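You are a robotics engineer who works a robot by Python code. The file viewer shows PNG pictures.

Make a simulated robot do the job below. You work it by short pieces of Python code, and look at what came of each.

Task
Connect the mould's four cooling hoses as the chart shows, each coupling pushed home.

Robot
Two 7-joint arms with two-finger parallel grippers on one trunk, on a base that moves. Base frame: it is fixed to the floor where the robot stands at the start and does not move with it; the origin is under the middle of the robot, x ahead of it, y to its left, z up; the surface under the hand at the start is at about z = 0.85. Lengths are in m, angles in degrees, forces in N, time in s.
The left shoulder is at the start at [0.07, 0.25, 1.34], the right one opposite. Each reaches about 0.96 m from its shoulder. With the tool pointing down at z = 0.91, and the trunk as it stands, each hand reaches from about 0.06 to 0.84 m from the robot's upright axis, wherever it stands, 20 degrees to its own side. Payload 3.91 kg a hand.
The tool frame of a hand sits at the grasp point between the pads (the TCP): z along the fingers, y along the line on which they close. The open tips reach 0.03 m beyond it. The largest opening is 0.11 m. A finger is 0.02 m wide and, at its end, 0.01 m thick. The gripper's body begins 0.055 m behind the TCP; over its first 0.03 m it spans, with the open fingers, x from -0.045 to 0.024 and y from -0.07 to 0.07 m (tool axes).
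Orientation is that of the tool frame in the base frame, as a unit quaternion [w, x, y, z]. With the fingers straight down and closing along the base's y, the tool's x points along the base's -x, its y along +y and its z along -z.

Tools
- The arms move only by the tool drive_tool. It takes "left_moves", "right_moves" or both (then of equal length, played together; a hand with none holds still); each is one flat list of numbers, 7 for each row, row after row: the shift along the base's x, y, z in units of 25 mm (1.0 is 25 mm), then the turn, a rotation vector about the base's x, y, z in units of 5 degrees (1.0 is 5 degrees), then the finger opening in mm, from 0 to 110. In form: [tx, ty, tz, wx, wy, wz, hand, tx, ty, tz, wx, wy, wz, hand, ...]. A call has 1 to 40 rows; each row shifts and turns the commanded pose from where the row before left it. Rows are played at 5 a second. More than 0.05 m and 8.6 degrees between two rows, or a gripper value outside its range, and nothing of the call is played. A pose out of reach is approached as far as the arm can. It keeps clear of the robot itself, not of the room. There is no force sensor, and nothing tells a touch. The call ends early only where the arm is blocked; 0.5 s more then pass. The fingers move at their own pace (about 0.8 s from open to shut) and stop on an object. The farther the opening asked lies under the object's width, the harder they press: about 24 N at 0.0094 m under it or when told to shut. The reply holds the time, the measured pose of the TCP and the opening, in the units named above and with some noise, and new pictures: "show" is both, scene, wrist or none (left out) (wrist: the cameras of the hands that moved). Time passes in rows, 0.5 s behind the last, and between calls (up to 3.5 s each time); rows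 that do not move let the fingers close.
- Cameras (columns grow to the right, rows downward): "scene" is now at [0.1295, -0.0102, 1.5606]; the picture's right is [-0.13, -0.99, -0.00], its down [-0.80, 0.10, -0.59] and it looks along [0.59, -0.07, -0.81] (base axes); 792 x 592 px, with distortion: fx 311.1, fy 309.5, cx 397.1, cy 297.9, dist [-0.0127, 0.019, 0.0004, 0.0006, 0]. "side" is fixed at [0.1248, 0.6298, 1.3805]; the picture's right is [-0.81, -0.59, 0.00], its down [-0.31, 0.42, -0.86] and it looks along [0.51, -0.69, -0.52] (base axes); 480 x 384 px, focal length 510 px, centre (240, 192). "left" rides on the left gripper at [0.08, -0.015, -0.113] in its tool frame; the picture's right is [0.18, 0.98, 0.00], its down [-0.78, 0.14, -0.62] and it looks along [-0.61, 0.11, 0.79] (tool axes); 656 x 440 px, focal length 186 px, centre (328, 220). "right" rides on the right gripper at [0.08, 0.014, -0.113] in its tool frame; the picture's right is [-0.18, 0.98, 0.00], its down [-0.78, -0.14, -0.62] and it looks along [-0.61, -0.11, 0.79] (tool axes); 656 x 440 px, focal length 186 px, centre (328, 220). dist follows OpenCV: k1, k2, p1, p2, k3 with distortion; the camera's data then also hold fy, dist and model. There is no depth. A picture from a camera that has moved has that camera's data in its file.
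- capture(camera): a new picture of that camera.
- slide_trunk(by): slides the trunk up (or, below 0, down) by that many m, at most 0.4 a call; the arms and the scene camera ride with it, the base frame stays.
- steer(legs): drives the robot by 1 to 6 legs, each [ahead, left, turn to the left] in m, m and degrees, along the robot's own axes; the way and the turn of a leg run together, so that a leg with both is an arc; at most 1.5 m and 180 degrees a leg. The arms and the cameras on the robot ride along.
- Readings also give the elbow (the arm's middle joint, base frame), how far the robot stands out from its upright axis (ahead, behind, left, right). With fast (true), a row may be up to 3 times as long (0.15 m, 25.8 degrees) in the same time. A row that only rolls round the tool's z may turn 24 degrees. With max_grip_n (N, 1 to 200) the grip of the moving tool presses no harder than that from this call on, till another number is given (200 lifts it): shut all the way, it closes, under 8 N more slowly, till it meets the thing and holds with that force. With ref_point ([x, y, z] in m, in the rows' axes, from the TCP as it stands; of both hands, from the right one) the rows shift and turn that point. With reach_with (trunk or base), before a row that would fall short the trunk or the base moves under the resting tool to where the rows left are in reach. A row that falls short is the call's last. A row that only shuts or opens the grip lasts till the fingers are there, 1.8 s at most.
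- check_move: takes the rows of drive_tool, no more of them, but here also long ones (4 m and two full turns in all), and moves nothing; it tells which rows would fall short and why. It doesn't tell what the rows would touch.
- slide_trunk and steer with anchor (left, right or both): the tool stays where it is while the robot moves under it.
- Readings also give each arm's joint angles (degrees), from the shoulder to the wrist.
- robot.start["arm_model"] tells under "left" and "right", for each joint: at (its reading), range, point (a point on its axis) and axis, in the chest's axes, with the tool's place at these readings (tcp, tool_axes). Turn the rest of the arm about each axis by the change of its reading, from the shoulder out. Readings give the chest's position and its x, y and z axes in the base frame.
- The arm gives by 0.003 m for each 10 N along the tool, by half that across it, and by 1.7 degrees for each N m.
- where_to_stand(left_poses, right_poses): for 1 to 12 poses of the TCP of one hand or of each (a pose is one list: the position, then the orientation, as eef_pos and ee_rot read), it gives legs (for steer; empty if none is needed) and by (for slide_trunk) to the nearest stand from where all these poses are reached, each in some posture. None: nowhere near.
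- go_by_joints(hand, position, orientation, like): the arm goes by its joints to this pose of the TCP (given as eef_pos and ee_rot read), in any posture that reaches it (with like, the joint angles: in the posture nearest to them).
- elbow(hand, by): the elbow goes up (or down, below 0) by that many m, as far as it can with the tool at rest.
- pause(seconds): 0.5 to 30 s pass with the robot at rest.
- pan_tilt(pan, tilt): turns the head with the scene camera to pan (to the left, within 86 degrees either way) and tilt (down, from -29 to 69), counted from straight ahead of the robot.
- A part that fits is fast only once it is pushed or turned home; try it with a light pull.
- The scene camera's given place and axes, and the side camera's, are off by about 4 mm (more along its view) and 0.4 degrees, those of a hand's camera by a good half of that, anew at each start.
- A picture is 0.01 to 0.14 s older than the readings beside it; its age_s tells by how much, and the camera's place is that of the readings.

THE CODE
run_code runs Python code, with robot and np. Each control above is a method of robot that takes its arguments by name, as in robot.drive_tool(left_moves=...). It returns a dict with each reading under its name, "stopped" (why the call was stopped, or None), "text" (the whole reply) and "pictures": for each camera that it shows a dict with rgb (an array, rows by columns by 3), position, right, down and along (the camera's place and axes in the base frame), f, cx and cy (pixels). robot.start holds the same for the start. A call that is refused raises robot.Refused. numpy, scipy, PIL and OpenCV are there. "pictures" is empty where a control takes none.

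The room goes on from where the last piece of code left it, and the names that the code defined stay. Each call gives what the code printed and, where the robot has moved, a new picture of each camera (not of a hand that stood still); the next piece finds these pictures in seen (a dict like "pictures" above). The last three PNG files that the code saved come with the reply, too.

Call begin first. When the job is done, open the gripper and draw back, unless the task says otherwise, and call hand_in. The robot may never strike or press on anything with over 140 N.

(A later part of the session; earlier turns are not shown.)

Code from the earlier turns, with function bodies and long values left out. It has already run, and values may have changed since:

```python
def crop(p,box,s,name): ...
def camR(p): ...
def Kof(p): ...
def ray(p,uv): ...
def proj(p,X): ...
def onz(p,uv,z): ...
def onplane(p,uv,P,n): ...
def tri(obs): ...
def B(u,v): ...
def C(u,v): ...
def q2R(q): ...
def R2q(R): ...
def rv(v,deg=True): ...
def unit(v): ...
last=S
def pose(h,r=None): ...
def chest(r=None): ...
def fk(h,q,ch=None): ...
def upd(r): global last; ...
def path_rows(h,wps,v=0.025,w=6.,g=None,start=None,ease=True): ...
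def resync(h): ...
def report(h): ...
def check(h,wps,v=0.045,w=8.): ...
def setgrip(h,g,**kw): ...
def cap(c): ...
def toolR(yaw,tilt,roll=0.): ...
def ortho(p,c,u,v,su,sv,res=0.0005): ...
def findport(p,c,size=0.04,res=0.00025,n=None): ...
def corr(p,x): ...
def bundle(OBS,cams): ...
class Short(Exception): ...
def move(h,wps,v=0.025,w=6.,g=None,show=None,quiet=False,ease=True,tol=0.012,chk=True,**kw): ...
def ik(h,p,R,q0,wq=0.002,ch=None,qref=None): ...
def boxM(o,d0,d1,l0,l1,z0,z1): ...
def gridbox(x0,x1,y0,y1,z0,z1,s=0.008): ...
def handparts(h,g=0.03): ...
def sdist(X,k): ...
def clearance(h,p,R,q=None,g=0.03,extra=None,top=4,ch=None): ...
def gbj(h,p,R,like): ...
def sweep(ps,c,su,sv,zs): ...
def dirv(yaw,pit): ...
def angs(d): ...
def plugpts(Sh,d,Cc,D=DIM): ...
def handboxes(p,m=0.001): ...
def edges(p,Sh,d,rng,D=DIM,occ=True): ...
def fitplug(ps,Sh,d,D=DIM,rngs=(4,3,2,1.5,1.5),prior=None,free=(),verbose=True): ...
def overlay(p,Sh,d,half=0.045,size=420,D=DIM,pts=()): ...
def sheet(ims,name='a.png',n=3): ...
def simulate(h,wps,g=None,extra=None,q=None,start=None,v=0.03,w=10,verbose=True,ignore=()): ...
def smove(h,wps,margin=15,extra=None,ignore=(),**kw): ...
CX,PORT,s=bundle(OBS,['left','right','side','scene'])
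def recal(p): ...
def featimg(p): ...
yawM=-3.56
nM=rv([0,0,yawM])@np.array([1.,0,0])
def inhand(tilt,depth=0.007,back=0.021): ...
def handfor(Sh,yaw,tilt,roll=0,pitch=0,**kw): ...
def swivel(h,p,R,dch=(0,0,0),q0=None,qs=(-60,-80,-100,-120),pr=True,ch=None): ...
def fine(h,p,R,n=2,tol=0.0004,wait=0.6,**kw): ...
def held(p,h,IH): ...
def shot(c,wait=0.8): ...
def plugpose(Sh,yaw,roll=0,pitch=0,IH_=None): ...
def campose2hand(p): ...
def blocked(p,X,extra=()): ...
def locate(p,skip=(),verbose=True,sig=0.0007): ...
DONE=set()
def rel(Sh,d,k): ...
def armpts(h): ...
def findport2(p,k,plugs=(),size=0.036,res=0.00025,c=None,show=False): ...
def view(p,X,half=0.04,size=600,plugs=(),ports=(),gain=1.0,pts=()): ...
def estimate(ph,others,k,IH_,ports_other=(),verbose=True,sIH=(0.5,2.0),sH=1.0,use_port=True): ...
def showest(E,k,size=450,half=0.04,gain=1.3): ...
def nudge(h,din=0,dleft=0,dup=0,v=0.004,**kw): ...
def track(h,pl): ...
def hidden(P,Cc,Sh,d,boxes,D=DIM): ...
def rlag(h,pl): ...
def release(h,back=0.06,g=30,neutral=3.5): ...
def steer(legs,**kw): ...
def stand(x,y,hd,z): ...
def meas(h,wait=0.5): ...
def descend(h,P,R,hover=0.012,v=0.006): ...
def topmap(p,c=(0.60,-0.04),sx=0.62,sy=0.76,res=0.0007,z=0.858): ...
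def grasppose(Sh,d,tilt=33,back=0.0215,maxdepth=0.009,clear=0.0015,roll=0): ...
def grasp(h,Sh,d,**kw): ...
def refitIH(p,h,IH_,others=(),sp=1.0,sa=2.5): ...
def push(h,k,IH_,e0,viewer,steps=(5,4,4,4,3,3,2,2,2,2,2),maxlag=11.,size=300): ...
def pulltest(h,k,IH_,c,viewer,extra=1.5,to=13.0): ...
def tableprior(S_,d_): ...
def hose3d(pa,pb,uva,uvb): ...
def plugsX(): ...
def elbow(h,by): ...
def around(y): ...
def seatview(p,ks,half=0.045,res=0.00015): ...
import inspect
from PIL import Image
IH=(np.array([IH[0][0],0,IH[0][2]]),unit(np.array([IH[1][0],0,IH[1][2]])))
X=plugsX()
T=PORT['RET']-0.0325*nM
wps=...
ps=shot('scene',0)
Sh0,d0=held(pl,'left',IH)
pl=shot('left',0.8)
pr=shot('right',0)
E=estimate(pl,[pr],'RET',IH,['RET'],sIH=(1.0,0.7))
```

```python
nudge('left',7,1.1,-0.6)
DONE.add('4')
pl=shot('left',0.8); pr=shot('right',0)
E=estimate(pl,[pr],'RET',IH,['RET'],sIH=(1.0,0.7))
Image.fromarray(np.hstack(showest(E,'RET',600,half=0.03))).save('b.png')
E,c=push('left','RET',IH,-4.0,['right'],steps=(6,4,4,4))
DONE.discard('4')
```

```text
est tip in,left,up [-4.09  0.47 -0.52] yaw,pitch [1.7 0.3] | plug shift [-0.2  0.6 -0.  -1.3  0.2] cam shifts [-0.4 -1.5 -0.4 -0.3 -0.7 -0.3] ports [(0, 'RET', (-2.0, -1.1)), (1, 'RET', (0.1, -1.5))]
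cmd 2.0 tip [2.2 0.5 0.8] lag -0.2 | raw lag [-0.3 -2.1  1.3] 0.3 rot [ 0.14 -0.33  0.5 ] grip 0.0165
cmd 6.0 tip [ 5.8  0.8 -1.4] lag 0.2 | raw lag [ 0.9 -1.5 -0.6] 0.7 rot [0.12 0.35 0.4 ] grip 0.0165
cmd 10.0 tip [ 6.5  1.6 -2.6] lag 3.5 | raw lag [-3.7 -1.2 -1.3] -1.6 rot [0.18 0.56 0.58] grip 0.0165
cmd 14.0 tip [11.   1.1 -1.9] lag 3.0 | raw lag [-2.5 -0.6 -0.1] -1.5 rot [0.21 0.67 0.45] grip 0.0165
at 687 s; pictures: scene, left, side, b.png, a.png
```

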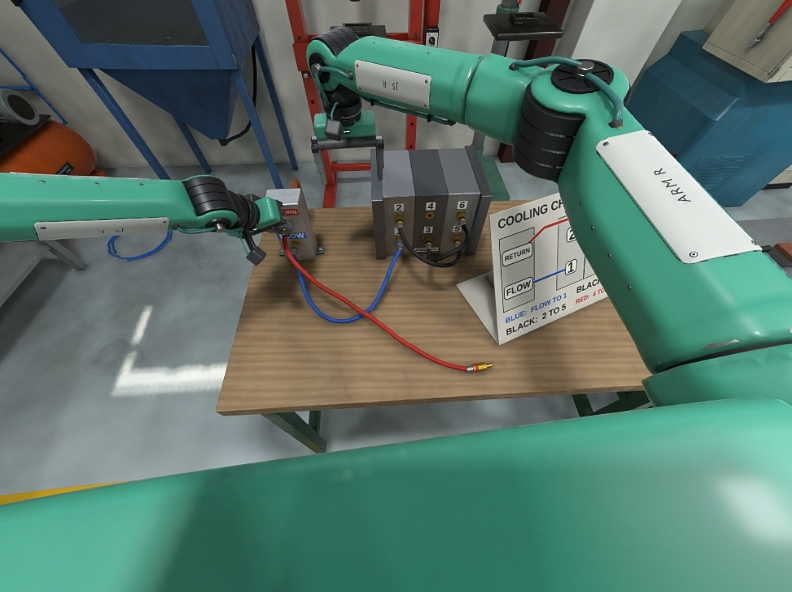

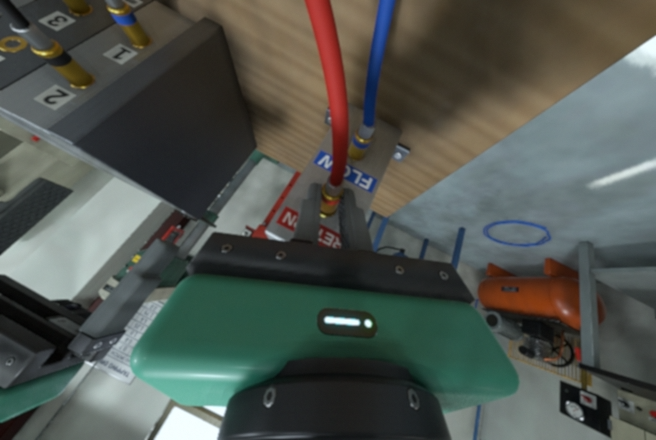

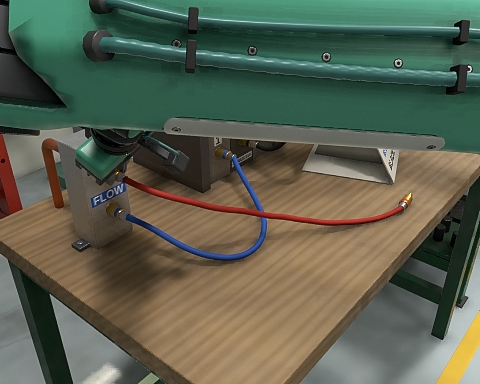

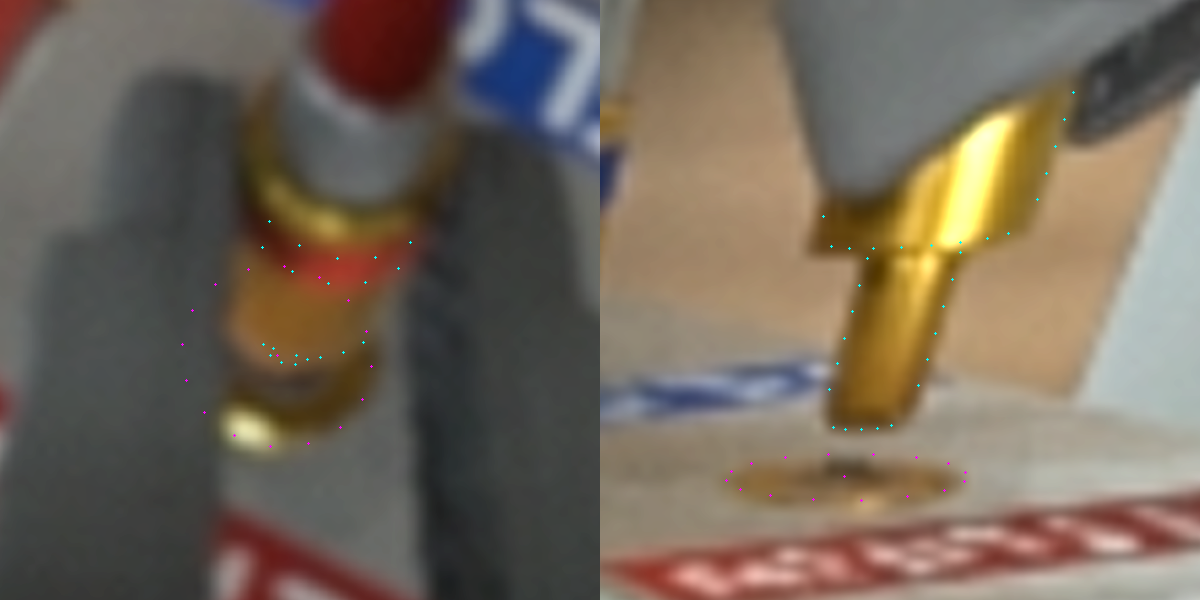

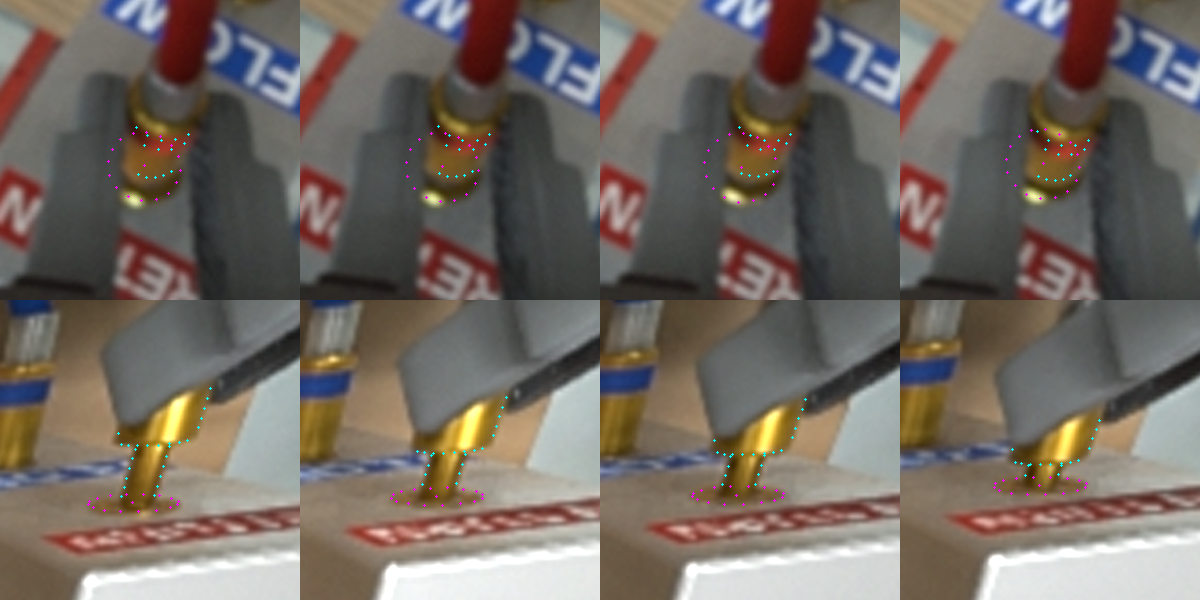

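```python
def pushsteps(k,steps,c,ims=None):
    ims=ims or []
    for st in steps:
        nudge('left',st,v=0.002); c+=st; pl=shot('left',0.5); pr=shot('right',0)
        o=findport2(pr,k) if False else None
        print('cmd',c,track('left',pl).round(1),rlag('left',pl),last['left_gripper_width'])
        ims.append(view(pr,PORT[k]-0.008*nM,0.025,450,gain=1.3))
    sheet(ims[-6:],n=3); return c,ims
c,ims=pushsteps('RET',(3,3,2,2),c)
```

```text
cmd 17.0 [-3.9 -0.3  0.5] [0.16 0.72 0.53] 0.0165
cmd 20.0 [-6.  -0.9 -0.6] [0.23 0.87 0.4 ] 0.0165
cmd 22.0 [-8.5 -1.1  0.5] [0.29 1.21 0.36] 0.0166
cmd 24.0 [-5.9 -0.8  0.3] [0.24 0.87 0.39] 0.0166
at 692 s; pictures: scene, left, side, a.png
```

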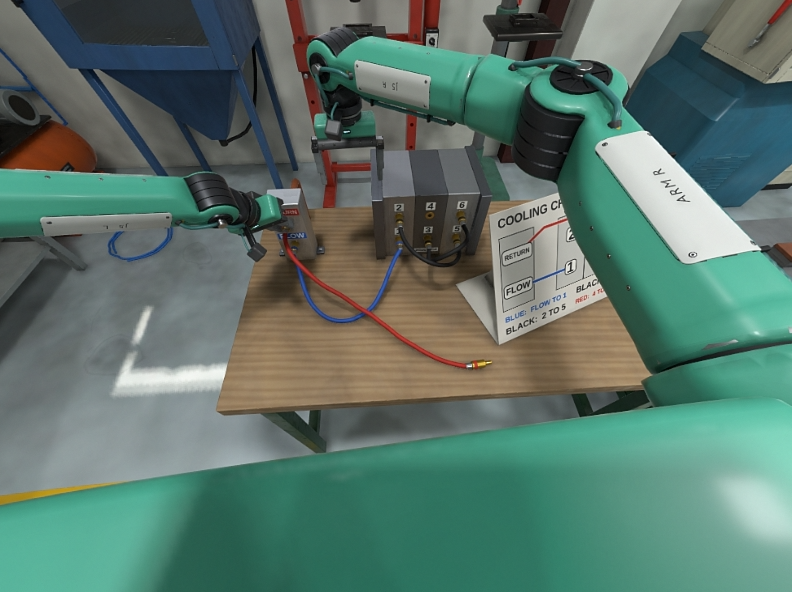

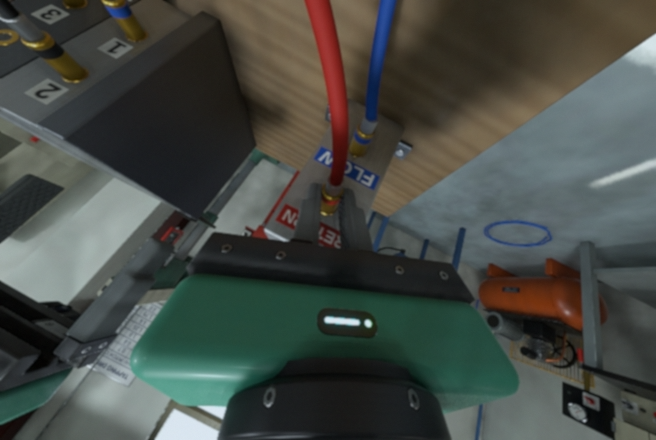

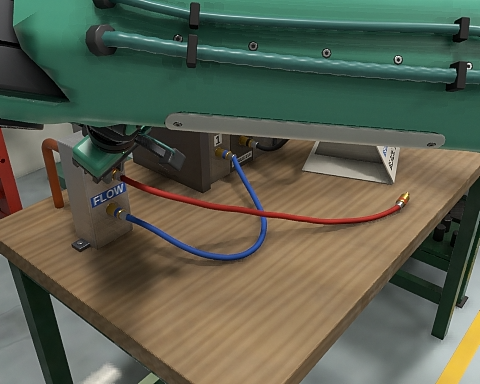

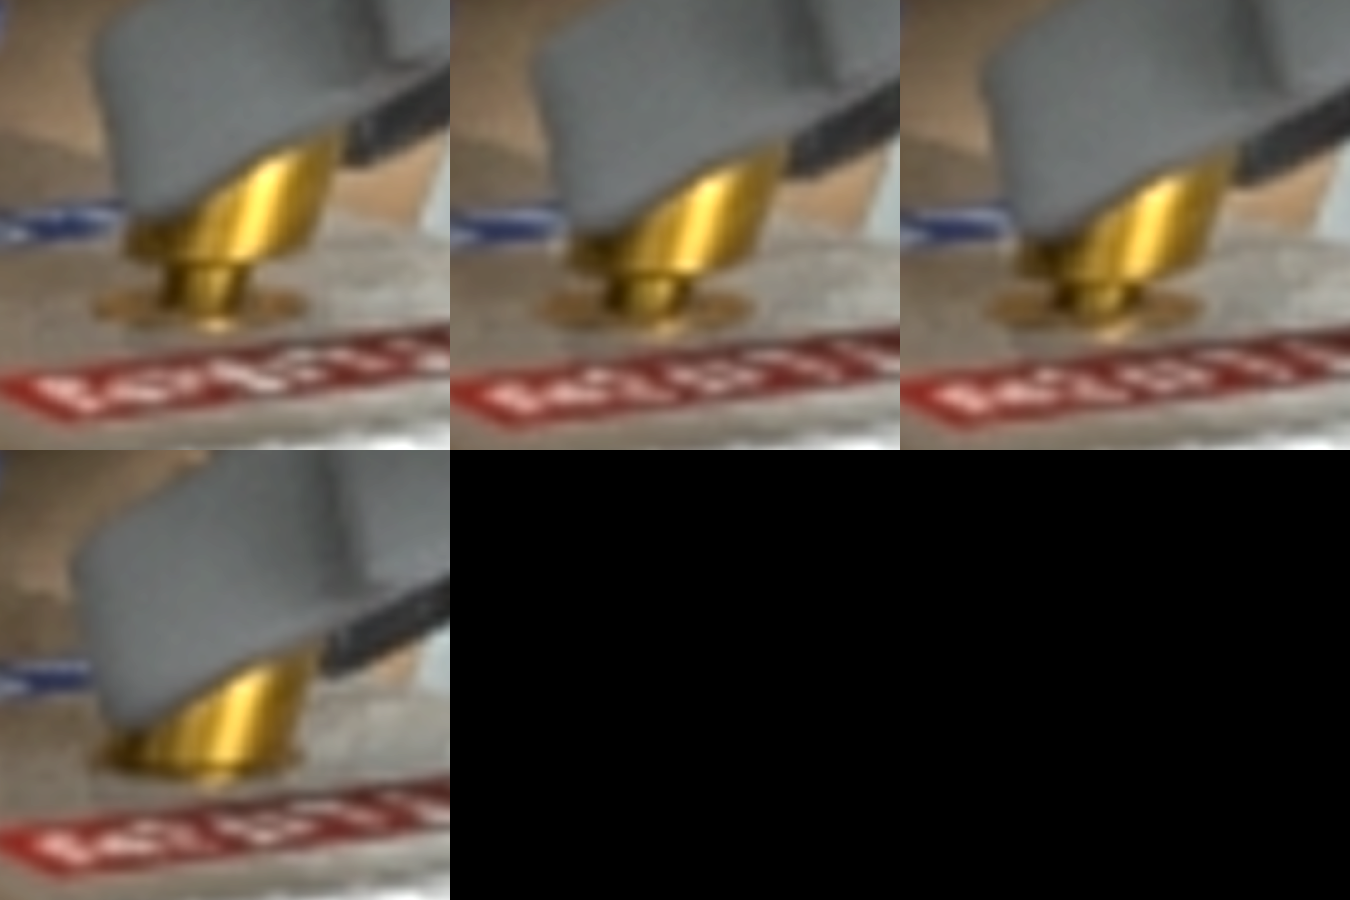

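```python
c,ims=pushsteps('RET',(2,-8,-5),c,ims[-2:])
```

```text
cmd 26.0 [-7.9  0.1  0.4] [0.25 1.08 0.33] 0.0166
cmd 18.0 [ 0.5  0.6 -0.3] [0.21 0.34 0.48] 0.0165
cmd 13.0 [ 4.8 -0.3  0.5] [ 0.23 -0.17  0.6 ] 0.0165
at 696 s; pictures: scene, side, a.png
```

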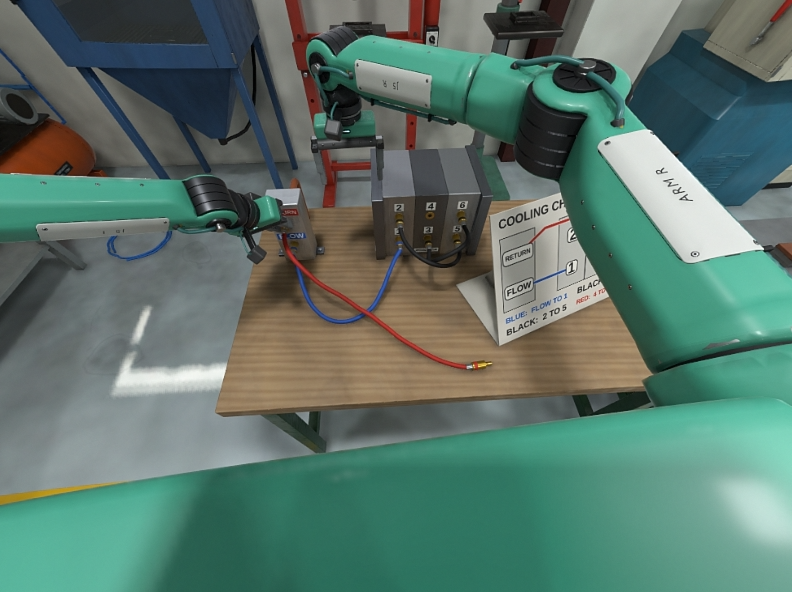

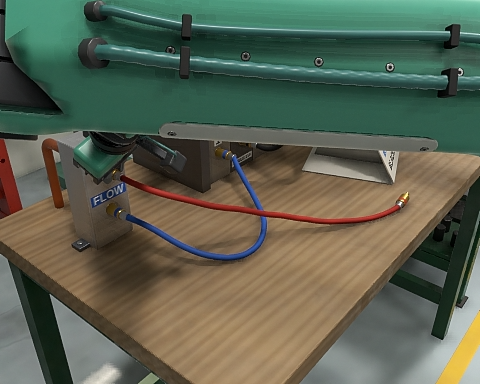

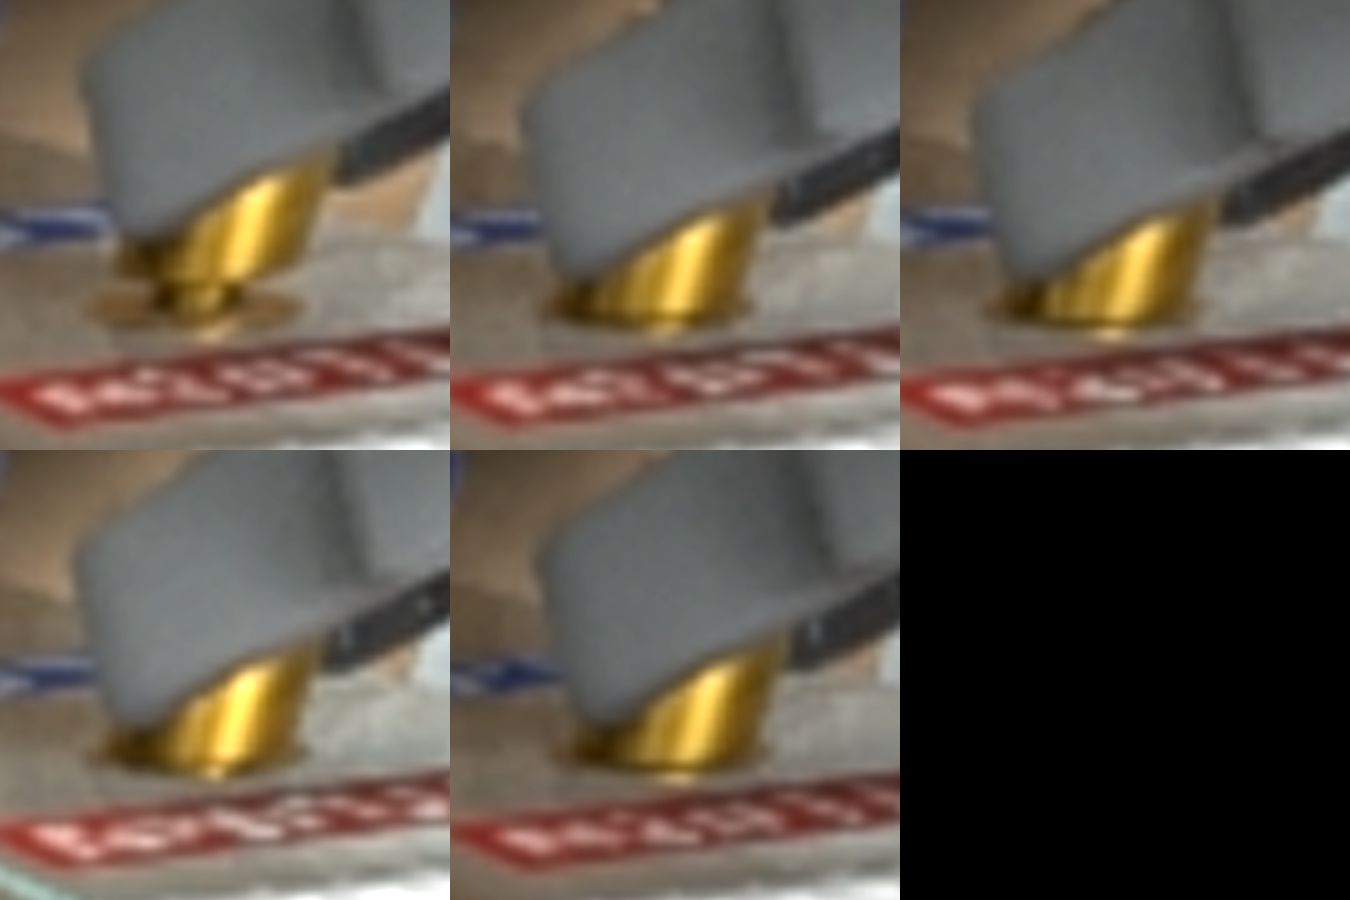

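```python
P,R=release('left',neutral=5)
DONE.add('RET')
smove('left',[(P-0.07*R[:,2],None),((0.52,0.18,1.12),toolR(0,20))],margin=8)
smove('right',[((0.74,0.01,1.135),None),((0.775,0.09,1.135),toolR(-4,0)),((0.79,0.10,1.115),None)])
pr=shot('right',0.8); ps=shot('scene',0)
sheet(seatview(pr,['FLOW','RET']),n=2)
Image.fromarray(topmap(ps,(0.55,0.0),0.6,0.85)).save('b.png')
```

```text
left grip 0.0295
left pos [0.5191 0.1766 1.1215] err mm [-0.9 -3.4  1.5] deg [-0.02 -0.28  0.11] grip 0.0295 q [122.6, 42.2, -124.3, 126.0, -98.3, 63.7, -97.1]
   planned clearance 28.7 now [(175.8, 'bump', 'plateL'), (179.0, 'fing', 'plateL')]
Traceback (most recent call last):
  File "code118", line 4, in <module>
    smove('right',[((0.74,0.01,1.135),None),((0.775,0.09,1.135),toolR(-4,0)),((0.79,0.10,1.115),None)])
    ~~~~~^^^^^^^^^^^^^^^^^^^^^^^^^^^^^^^^^^^^^^^^^^^^^^^^^^^^^^^^^^^^^^^^^^^^^^^^^^^^^^^^^^^^^^^^^^^^^^
  File "code13", line 19, in smove
    r=move(h,wps,**kw)
  File "code10", line 13, in move
    raise Short(t)
Short: right hand would fall short: row 5, 6, 7 (row 5: the arm is stretched; short by 0.016 m and 1.0 degrees; no clear posture reaches the last pose from here; it does with the base 0.1 m ahead and 0.0 to the left; it does with the tool turned by [20.0, -23.0, 0.0] degrees about the base axes; with reach_with the robot looks for a place from which the rows are in reach)
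at 702 s; pictures: scene, left, side
```

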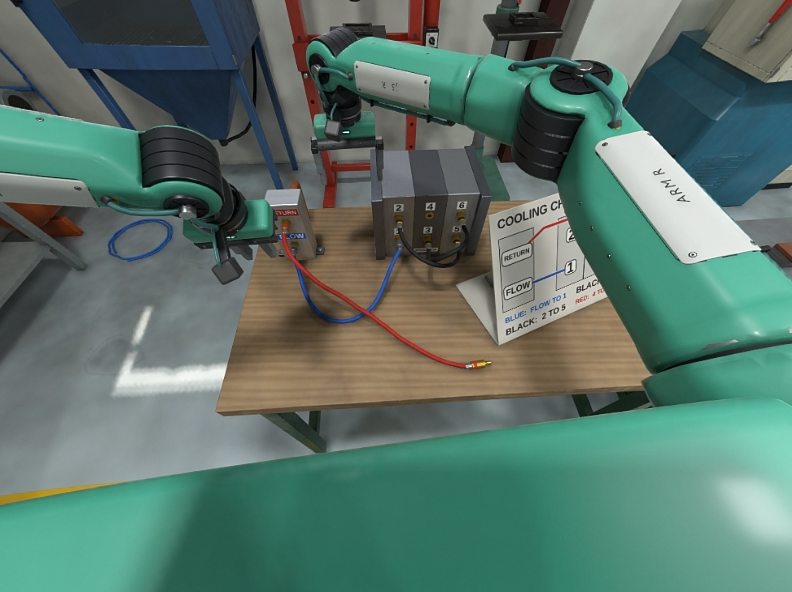

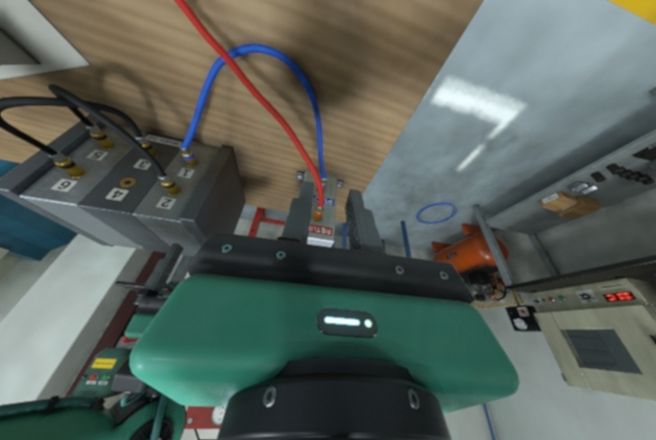

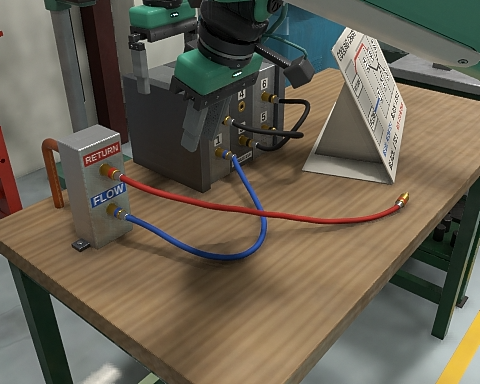

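```python
smove('right',[((0.74,0.01,1.135),None),((0.735,-0.335,1.135),toolR(-10,0)),((0.735,-0.335,1.115),None)])
X=plugsX(); X.update(armpts('right'))
smove('left',[((0.62,0.16,1.13),toolR(-4,0)),((0.792,0.13,1.125),None),((0.792,0.13,1.105),None)],extra=X)
pl=shot('left',0.8); ps=shot('scene',0)
sheet(seatview(pl,['FLOW','RET','2']),n=3)
Image.fromarray(topmap(ps,(0.55,0.0),0.6,0.85)).save('b.png')
```

```text
right pos [ 0.7327 -0.3327  1.113 ] err mm [-2.3  2.3 -2. ] deg [ 0.33 -0.14  0.36] grip 0.1099 q [97.2, 39.2, -99.4, 68.0, -82.9, 87.0, -141.8]
   planned clearance 32.0 now [(30.3, 'fing', 'plateR'), (35.3, 'fing', 'mould')]
left pos [0.7923 0.1267 1.106 ] err mm [ 0.3 -3.3  1. ] deg [ 0.22 -0.12  0.45] grip 0.0295 q [100.5, 10.3, -114.6, 45.0, -66.8, 81.6, -153.0]
   planned clearance 35.0 now [(35.9, 'fing', 'manifold'), (70.9, 'fing', 'pipes')]
at 711 s; pictures: scene, right, left, side, a.png, b.png
```

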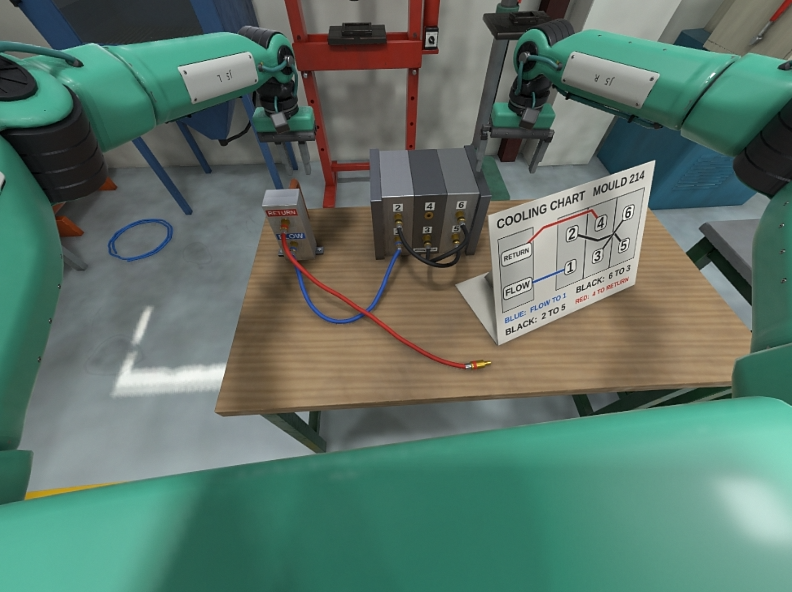

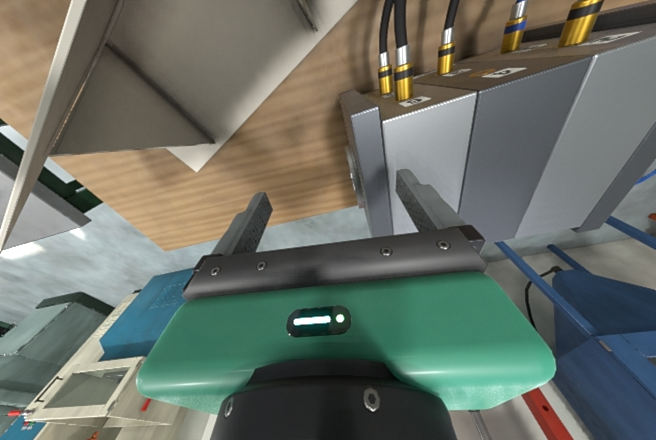

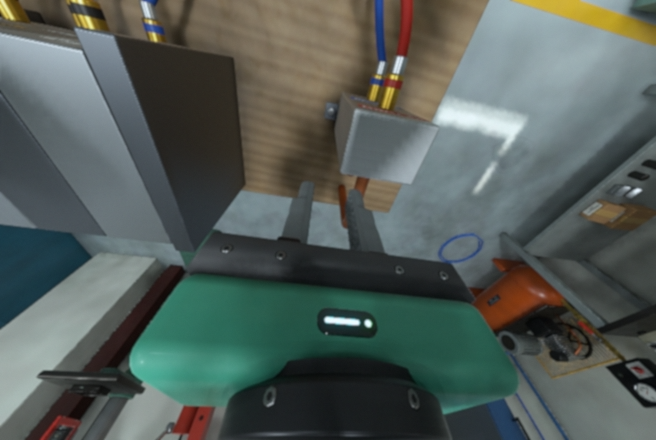

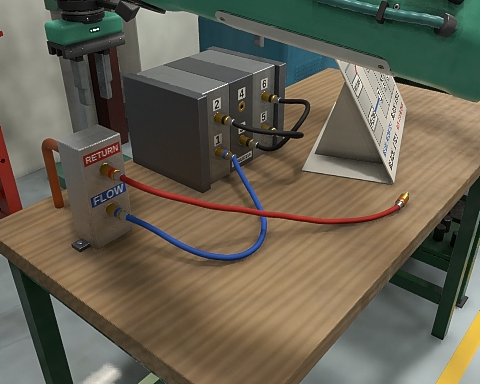

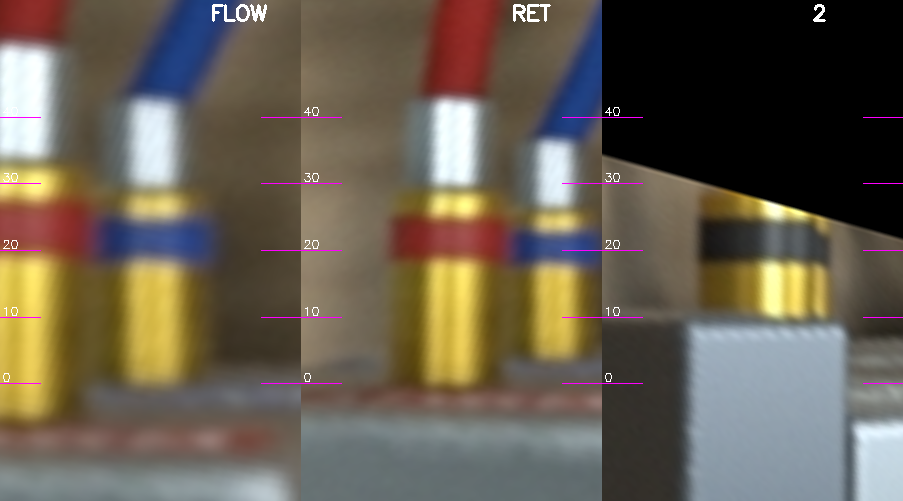

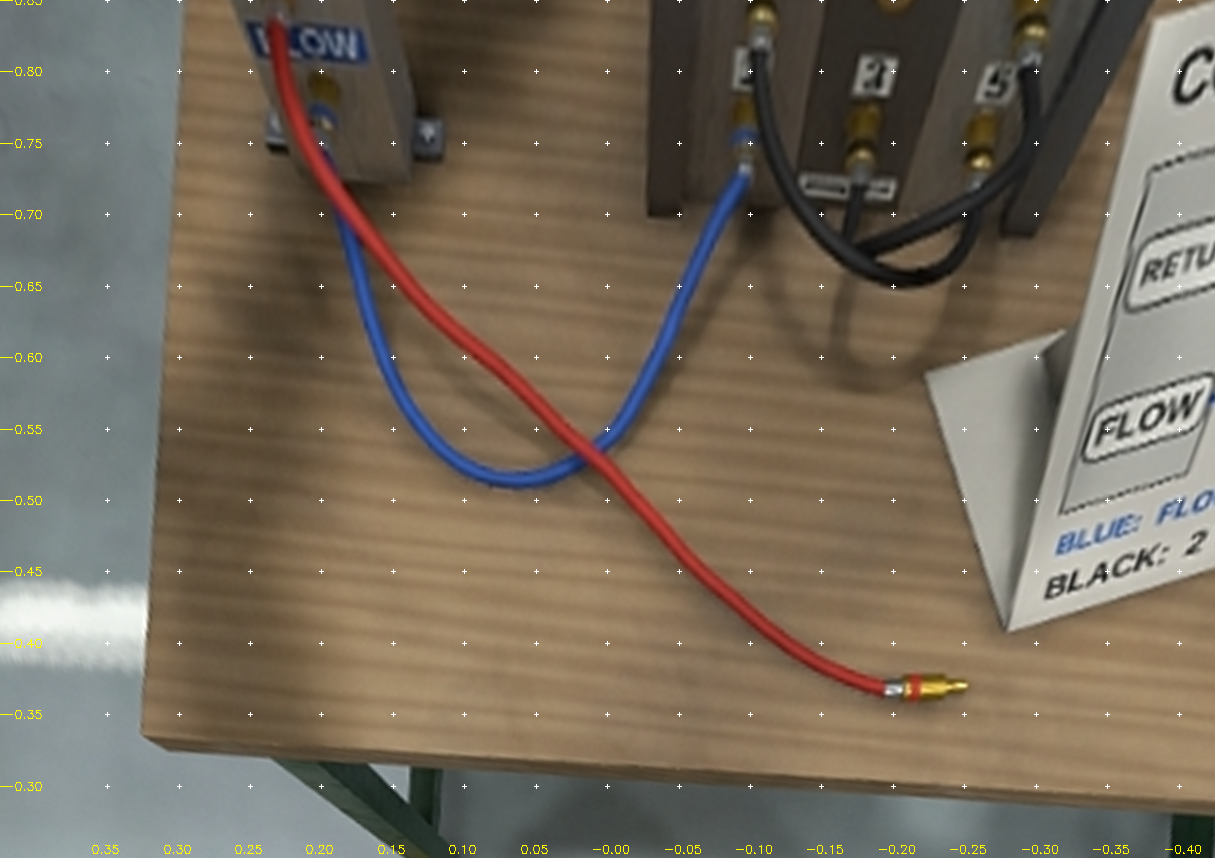

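```python
X=plugsX(); X.update(armpts('right'))
smove('left',[((0.792,0.13,1.135),None),((0.60,0.14,1.14),None),((0.46,0.12,1.14),toolR(0,10))],extra=X)
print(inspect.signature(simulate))
Sh=np.array([0.369,-0.237,0.8595]); d=dirv(-87,0)
(P,R),depth=grasppose(Sh,d,tilt=33)
for seed in ([65,30,-85,105,80,-60,-40],[65,0,-85,90,80,-60,-40],[80,10,-110,100,60,-60,-40],[100,10,-114,90,-100,60,-150]):
    q,e=ik('left',P,R,np.array(seed,float)); print(q.round(0),round(e,2),clearance('left',P,R,q,0.03,top=3))
print(robot.start['arm_model']['left'].keys() if isinstance(robot.start['arm_model']['left'],dict) else '')
try:
    print([j['range'] for j in robot.start['arm_model']['left']['joints']])
except Exception as e: print(e)
```

```text
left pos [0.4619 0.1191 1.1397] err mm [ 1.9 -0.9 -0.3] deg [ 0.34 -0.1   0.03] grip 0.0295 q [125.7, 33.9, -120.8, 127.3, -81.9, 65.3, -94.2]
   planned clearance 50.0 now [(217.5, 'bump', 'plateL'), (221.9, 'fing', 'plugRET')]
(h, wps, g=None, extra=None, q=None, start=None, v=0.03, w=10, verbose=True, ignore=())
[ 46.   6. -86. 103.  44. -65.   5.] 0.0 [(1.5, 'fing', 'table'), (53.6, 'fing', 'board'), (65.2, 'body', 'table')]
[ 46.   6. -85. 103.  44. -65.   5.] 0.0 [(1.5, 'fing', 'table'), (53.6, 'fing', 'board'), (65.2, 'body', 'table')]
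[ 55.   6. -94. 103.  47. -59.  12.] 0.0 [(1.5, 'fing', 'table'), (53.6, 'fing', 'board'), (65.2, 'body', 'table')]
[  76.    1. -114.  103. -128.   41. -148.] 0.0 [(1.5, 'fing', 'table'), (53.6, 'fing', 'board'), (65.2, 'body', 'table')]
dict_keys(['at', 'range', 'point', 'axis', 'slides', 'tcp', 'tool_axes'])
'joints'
at 715 s; pictures: scene, left, side
```

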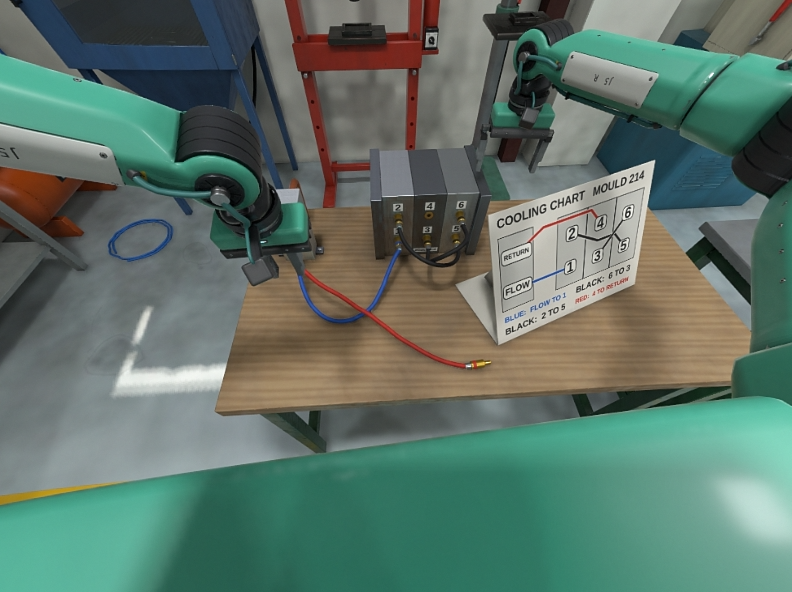

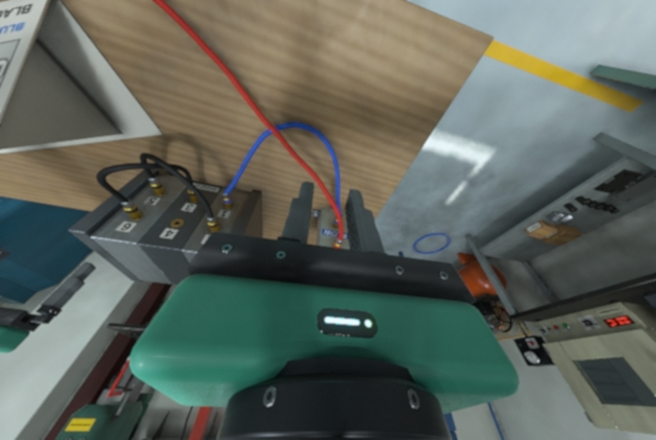

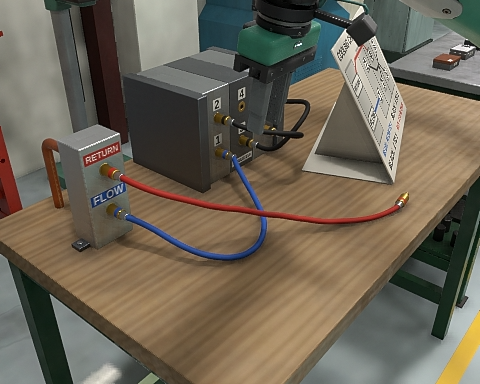

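```python
print(robot.start['arm_model']['left']['range'])
IHn=inhand(33,0.0072,0.022)
T=PORT['4']-0.0325*nM
go=[((0.42,-0.05,1.03),toolR(-45,25)),(P+[0,0,0.045],R),(P,R)]
carry=[plugpose((0.375,-0.225,0.93),-85,0,IH_=IHn),plugpose((0.44,-0.17,1.02),-55,12,IH_=IHn),plugpose((0.56,-0.135,1.05),-22,25,IH_=IHn),plugpose(T-0.03*nM+[0,0.003,0.02],yawM-2,28,IH_=IHn),plugpose(T,yawM,28,IH_=IHn),plugpose(PORT['4'],yawM,28,IH_=IHn)]
print(simulate('left',go+carry,g=0.03,extra=X))
check('left',go+carry)
```

```text
[[-66.0, 170.0], [-23.0, 147.0], [-147.0, 147.0], [2.0, 144.0], [-164.0, 164.0], [-115.0, 115.0], [-172.0, 172.0]]
  sim [ 0.42 -0.05  1.03] q [ 109.   12. -121.  126. -119.   50.  -99.] ikerr 0.0 [(147.9, ('fing', 'table')), (188.7, ('fing', 'board')), (191.1, ('body', 'board'))]
  sim [ 0.367 -0.208  0.928] q [  98.   -9. -127.  106. -129.   25. -124.] ikerr 0.0 [(46.5, ('fing', 'table')), (54.2, ('fing', 'board')), (70.8, ('bump', 'board'))]
  sim [ 0.367 -0.208  0.883] q [  91.   -9. -129.  103. -134.   26. -124.] ikerr 0.0 [(1.5, ('fing', 'table')), (53.6, ('fing', 'board')), (65.2, ('body', 'table'))]
  sim [ 0.372 -0.195  0.953] q [ 101.   -7. -126.  110. -127.   26. -123.] ikerr 0.0 [(25.0, ('fing', 'table')), (57.5, ('fing', 'board')), (74.3, ('bump', 'board'))]
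  sim [ 0.427 -0.143  1.043] q [ 105.    8. -117.  117. -119.   35. -105.] ikerr 0.0 [(76.1, ('fing', 'board')), (93.4, ('fing', 'table')), (94.9, ('bump', 'board'))]
  sim [ 0.536 -0.115  1.071] q [ 100.   16. -111.  110. -122.   41.  -82.] ikerr 0.0 [(85.0, ('fing', 'board')), (97.3, ('fing', 'plug2')), (102.4, ('body', 'board'))]
  sim [ 0.616 -0.144  1.032] q [  93.    9. -109.   94. -129.   45.  -70.] ikerr 0.0 [(41.2, ('fing', 'plug2')), (48.6, ('body', 'board')), (56.5, ('fing', 'plug6'))]
  sim [ 0.646 -0.149  1.012] q [  90.    7. -110.   87. -128.   43.  -72.] ikerr 0.0 [(28.1, ('fing', 'plug2')), (37.6, ('body', 'plug2')), (37.9, ('fing', 'mould'))]
  sim [ 0.678 -0.151  1.012] q [  90.    5. -110.   81. -124.   40.  -78.] ikerr 0.0 [(5.4, ('fing', 'mould')), (20.0, ('body', 'plug2')), (23.4, ('bump', 'mould'))]
(1.5, array([  90.2943,    5.1155, -109.921 ,   80.7939, -123.5183,   40.1236,  -77.9317]))
30 rows: every row is in reach
at 715 s; pictures: scene, side
```

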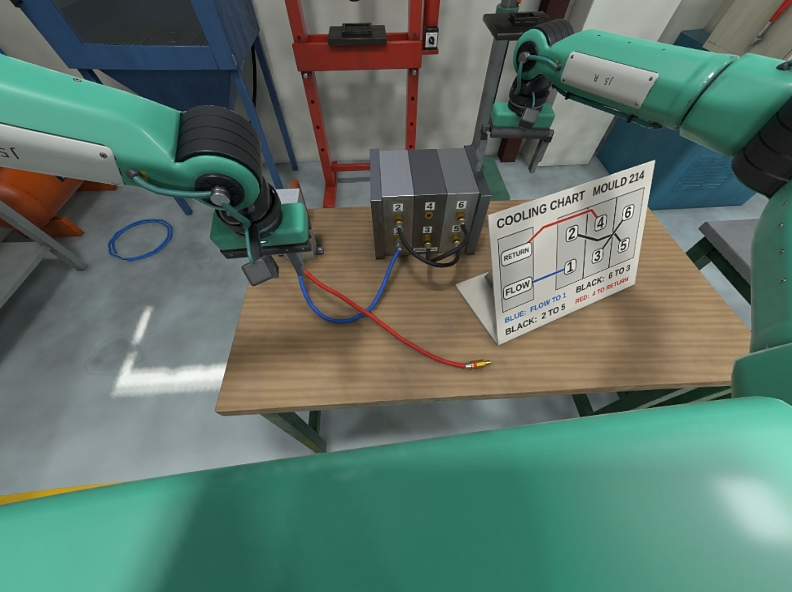

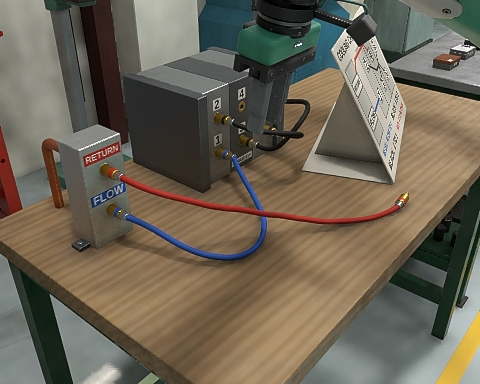

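```python
smove('left',[((0.42,-0.05,1.03),toolR(-45,25)),((0.355,-0.19,0.96),toolR(-80,22)),((0.345,-0.245,0.935),toolR(-84,12))],extra=X,margin=25,g=34,v=0.02)
p1=shot('left',0.7)
smove('left',[(P+[0,0,0.035],R)],margin=10,v=0.015)
p2=shot('left',0.7); ps=shot('scene',0)
Sh,d=fitplug([p1,p2],Sh,d,rngs=(6,4,3,2,1.5,1.5),prior=tableprior)
sheet([view(p,Sh-0.012*d,0.045,600,[(Sh,d)],gain=1.2) for p in (p1,p2)],n=2)
```

```text
left pos [ 0.347  -0.2474  0.9368] err mm [ 2.  -2.4  1.8] deg [-0.02 -0.15  0.29] grip 0.0335 q [92.3, -17.6, -116.1, 95.5, -97.8, 52.9, -147.3]
   planned clearance 51.4 now [(49.8, 'fing', 'board'), (54.6, 'body', 'board')]
left pos [ 0.3675 -0.21    0.9191] err mm [ 0.  -2.4  1.3] deg [-0.06  0.38  0.01] grip 0.0335 q [85.8, -2.6, -118.6, 105.7, -126.1, 35.8, -139.2]
   planned clearance 36.5 now [(37.6, 'fing', 'table'), (51.3, 'fing', 'board')]
Sh [ 0.3688 -0.2351  0.8574] yaw,pitch [-87.4  -1.2] n [44, 32] rms 0.42 sd [0.17 0.31 0.36 0.52 0.9 ] {}
at 724 s; pictures: scene, left, side, a.png
```

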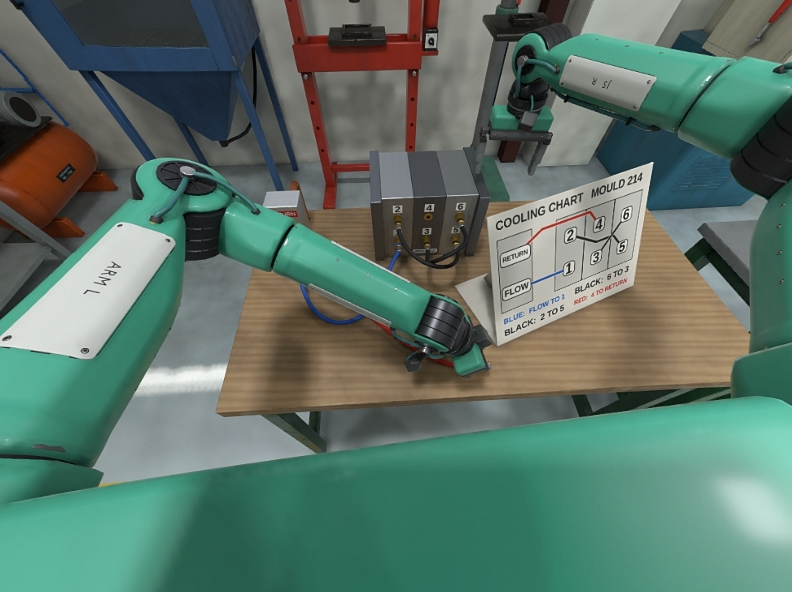

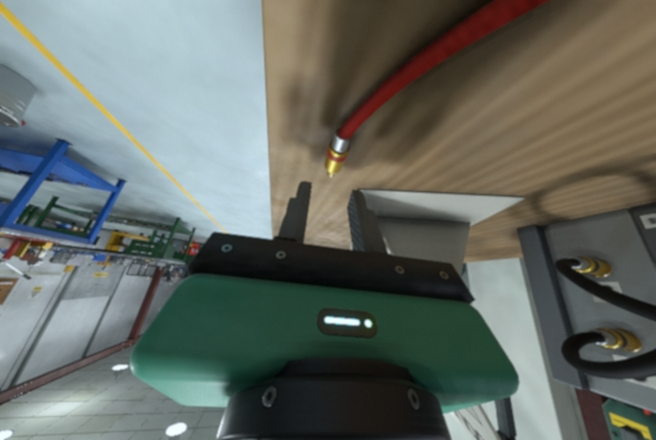

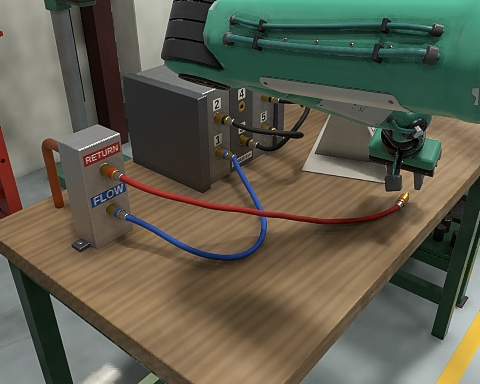

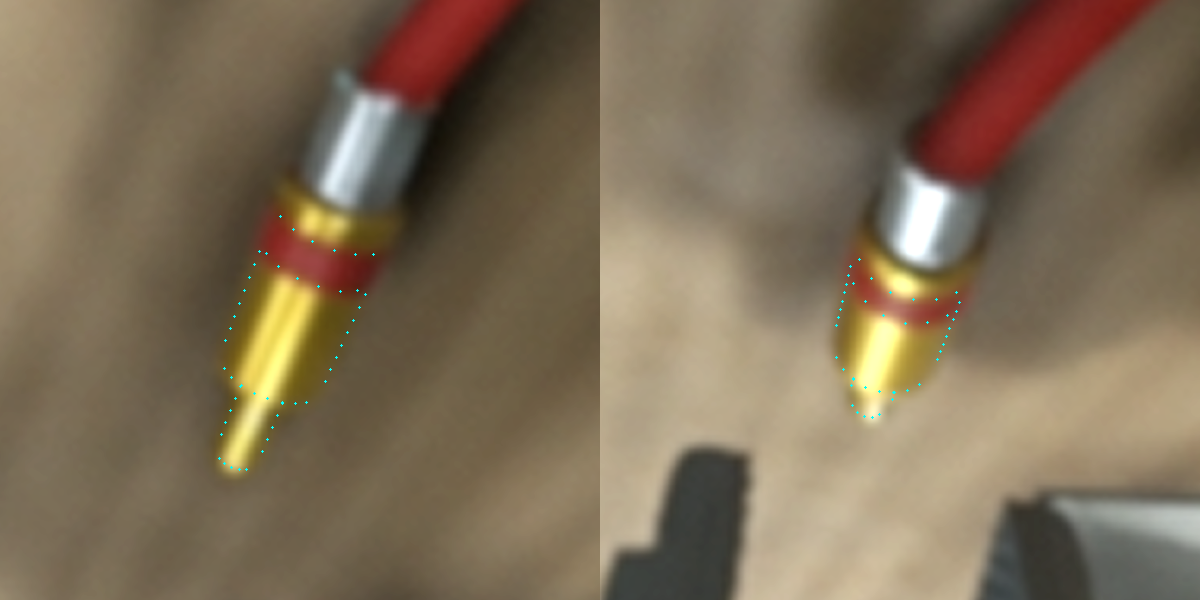

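```python
Sh=np.array([0.3688,-0.2342,0.8593]); d=dirv(-87.4,-0.5)
setgrip('left',29)
IH,pa,pb=grasp('left',Sh,d,tilt=33,back=0.022,clear=0.0012)
P,R=pb['left_pose']
IH=((IH[0]+R.T@(Sh-P))/2,R.T@d); IH[0][1]=0
IH=refitIH(pb,'left',IH)
def depthof(IH):
    d=unit(IH[1]); t=np.arctan2(d[2],-d[0]); up=np.array([-np.sin(t),0,-np.cos(t)]); s=IH[0]-[0.01,0,0.03]; return round(s@up*1000,1),round(s@d*1000,1)
print('depth, back',depthof(IH))
sheet([view(pa,Sh-0.012*d,0.045,600,[(Sh,d)],gain=1.3),view(pb,Sh-0.012*d,0.045,600,[held(pb,'left',IH)],gain=1.3)],n=2)
```

```text
left grip 0.0288
depth 7.6 [(1.2, 'fing', 'table'), (56.8, 'fing', 'board'), (65.4, 'body', 'table')]
left at grasp, error mm [ 0.5 -1.1 -0.6] bias [-1.3  3.  -2.7]
left grip 0.0167
in hand [-0.0123 -0.      0.0345] [-0.8399 -0.0002  0.5427]
IH [-0.0123 -0.0008  0.0347] [-0.832  -0.0021  0.5547] tilt 33.7
depth, back (np.float64(8.5), np.float64(21.1))
at 728 s; pictures: scene, left, side, a.png
```

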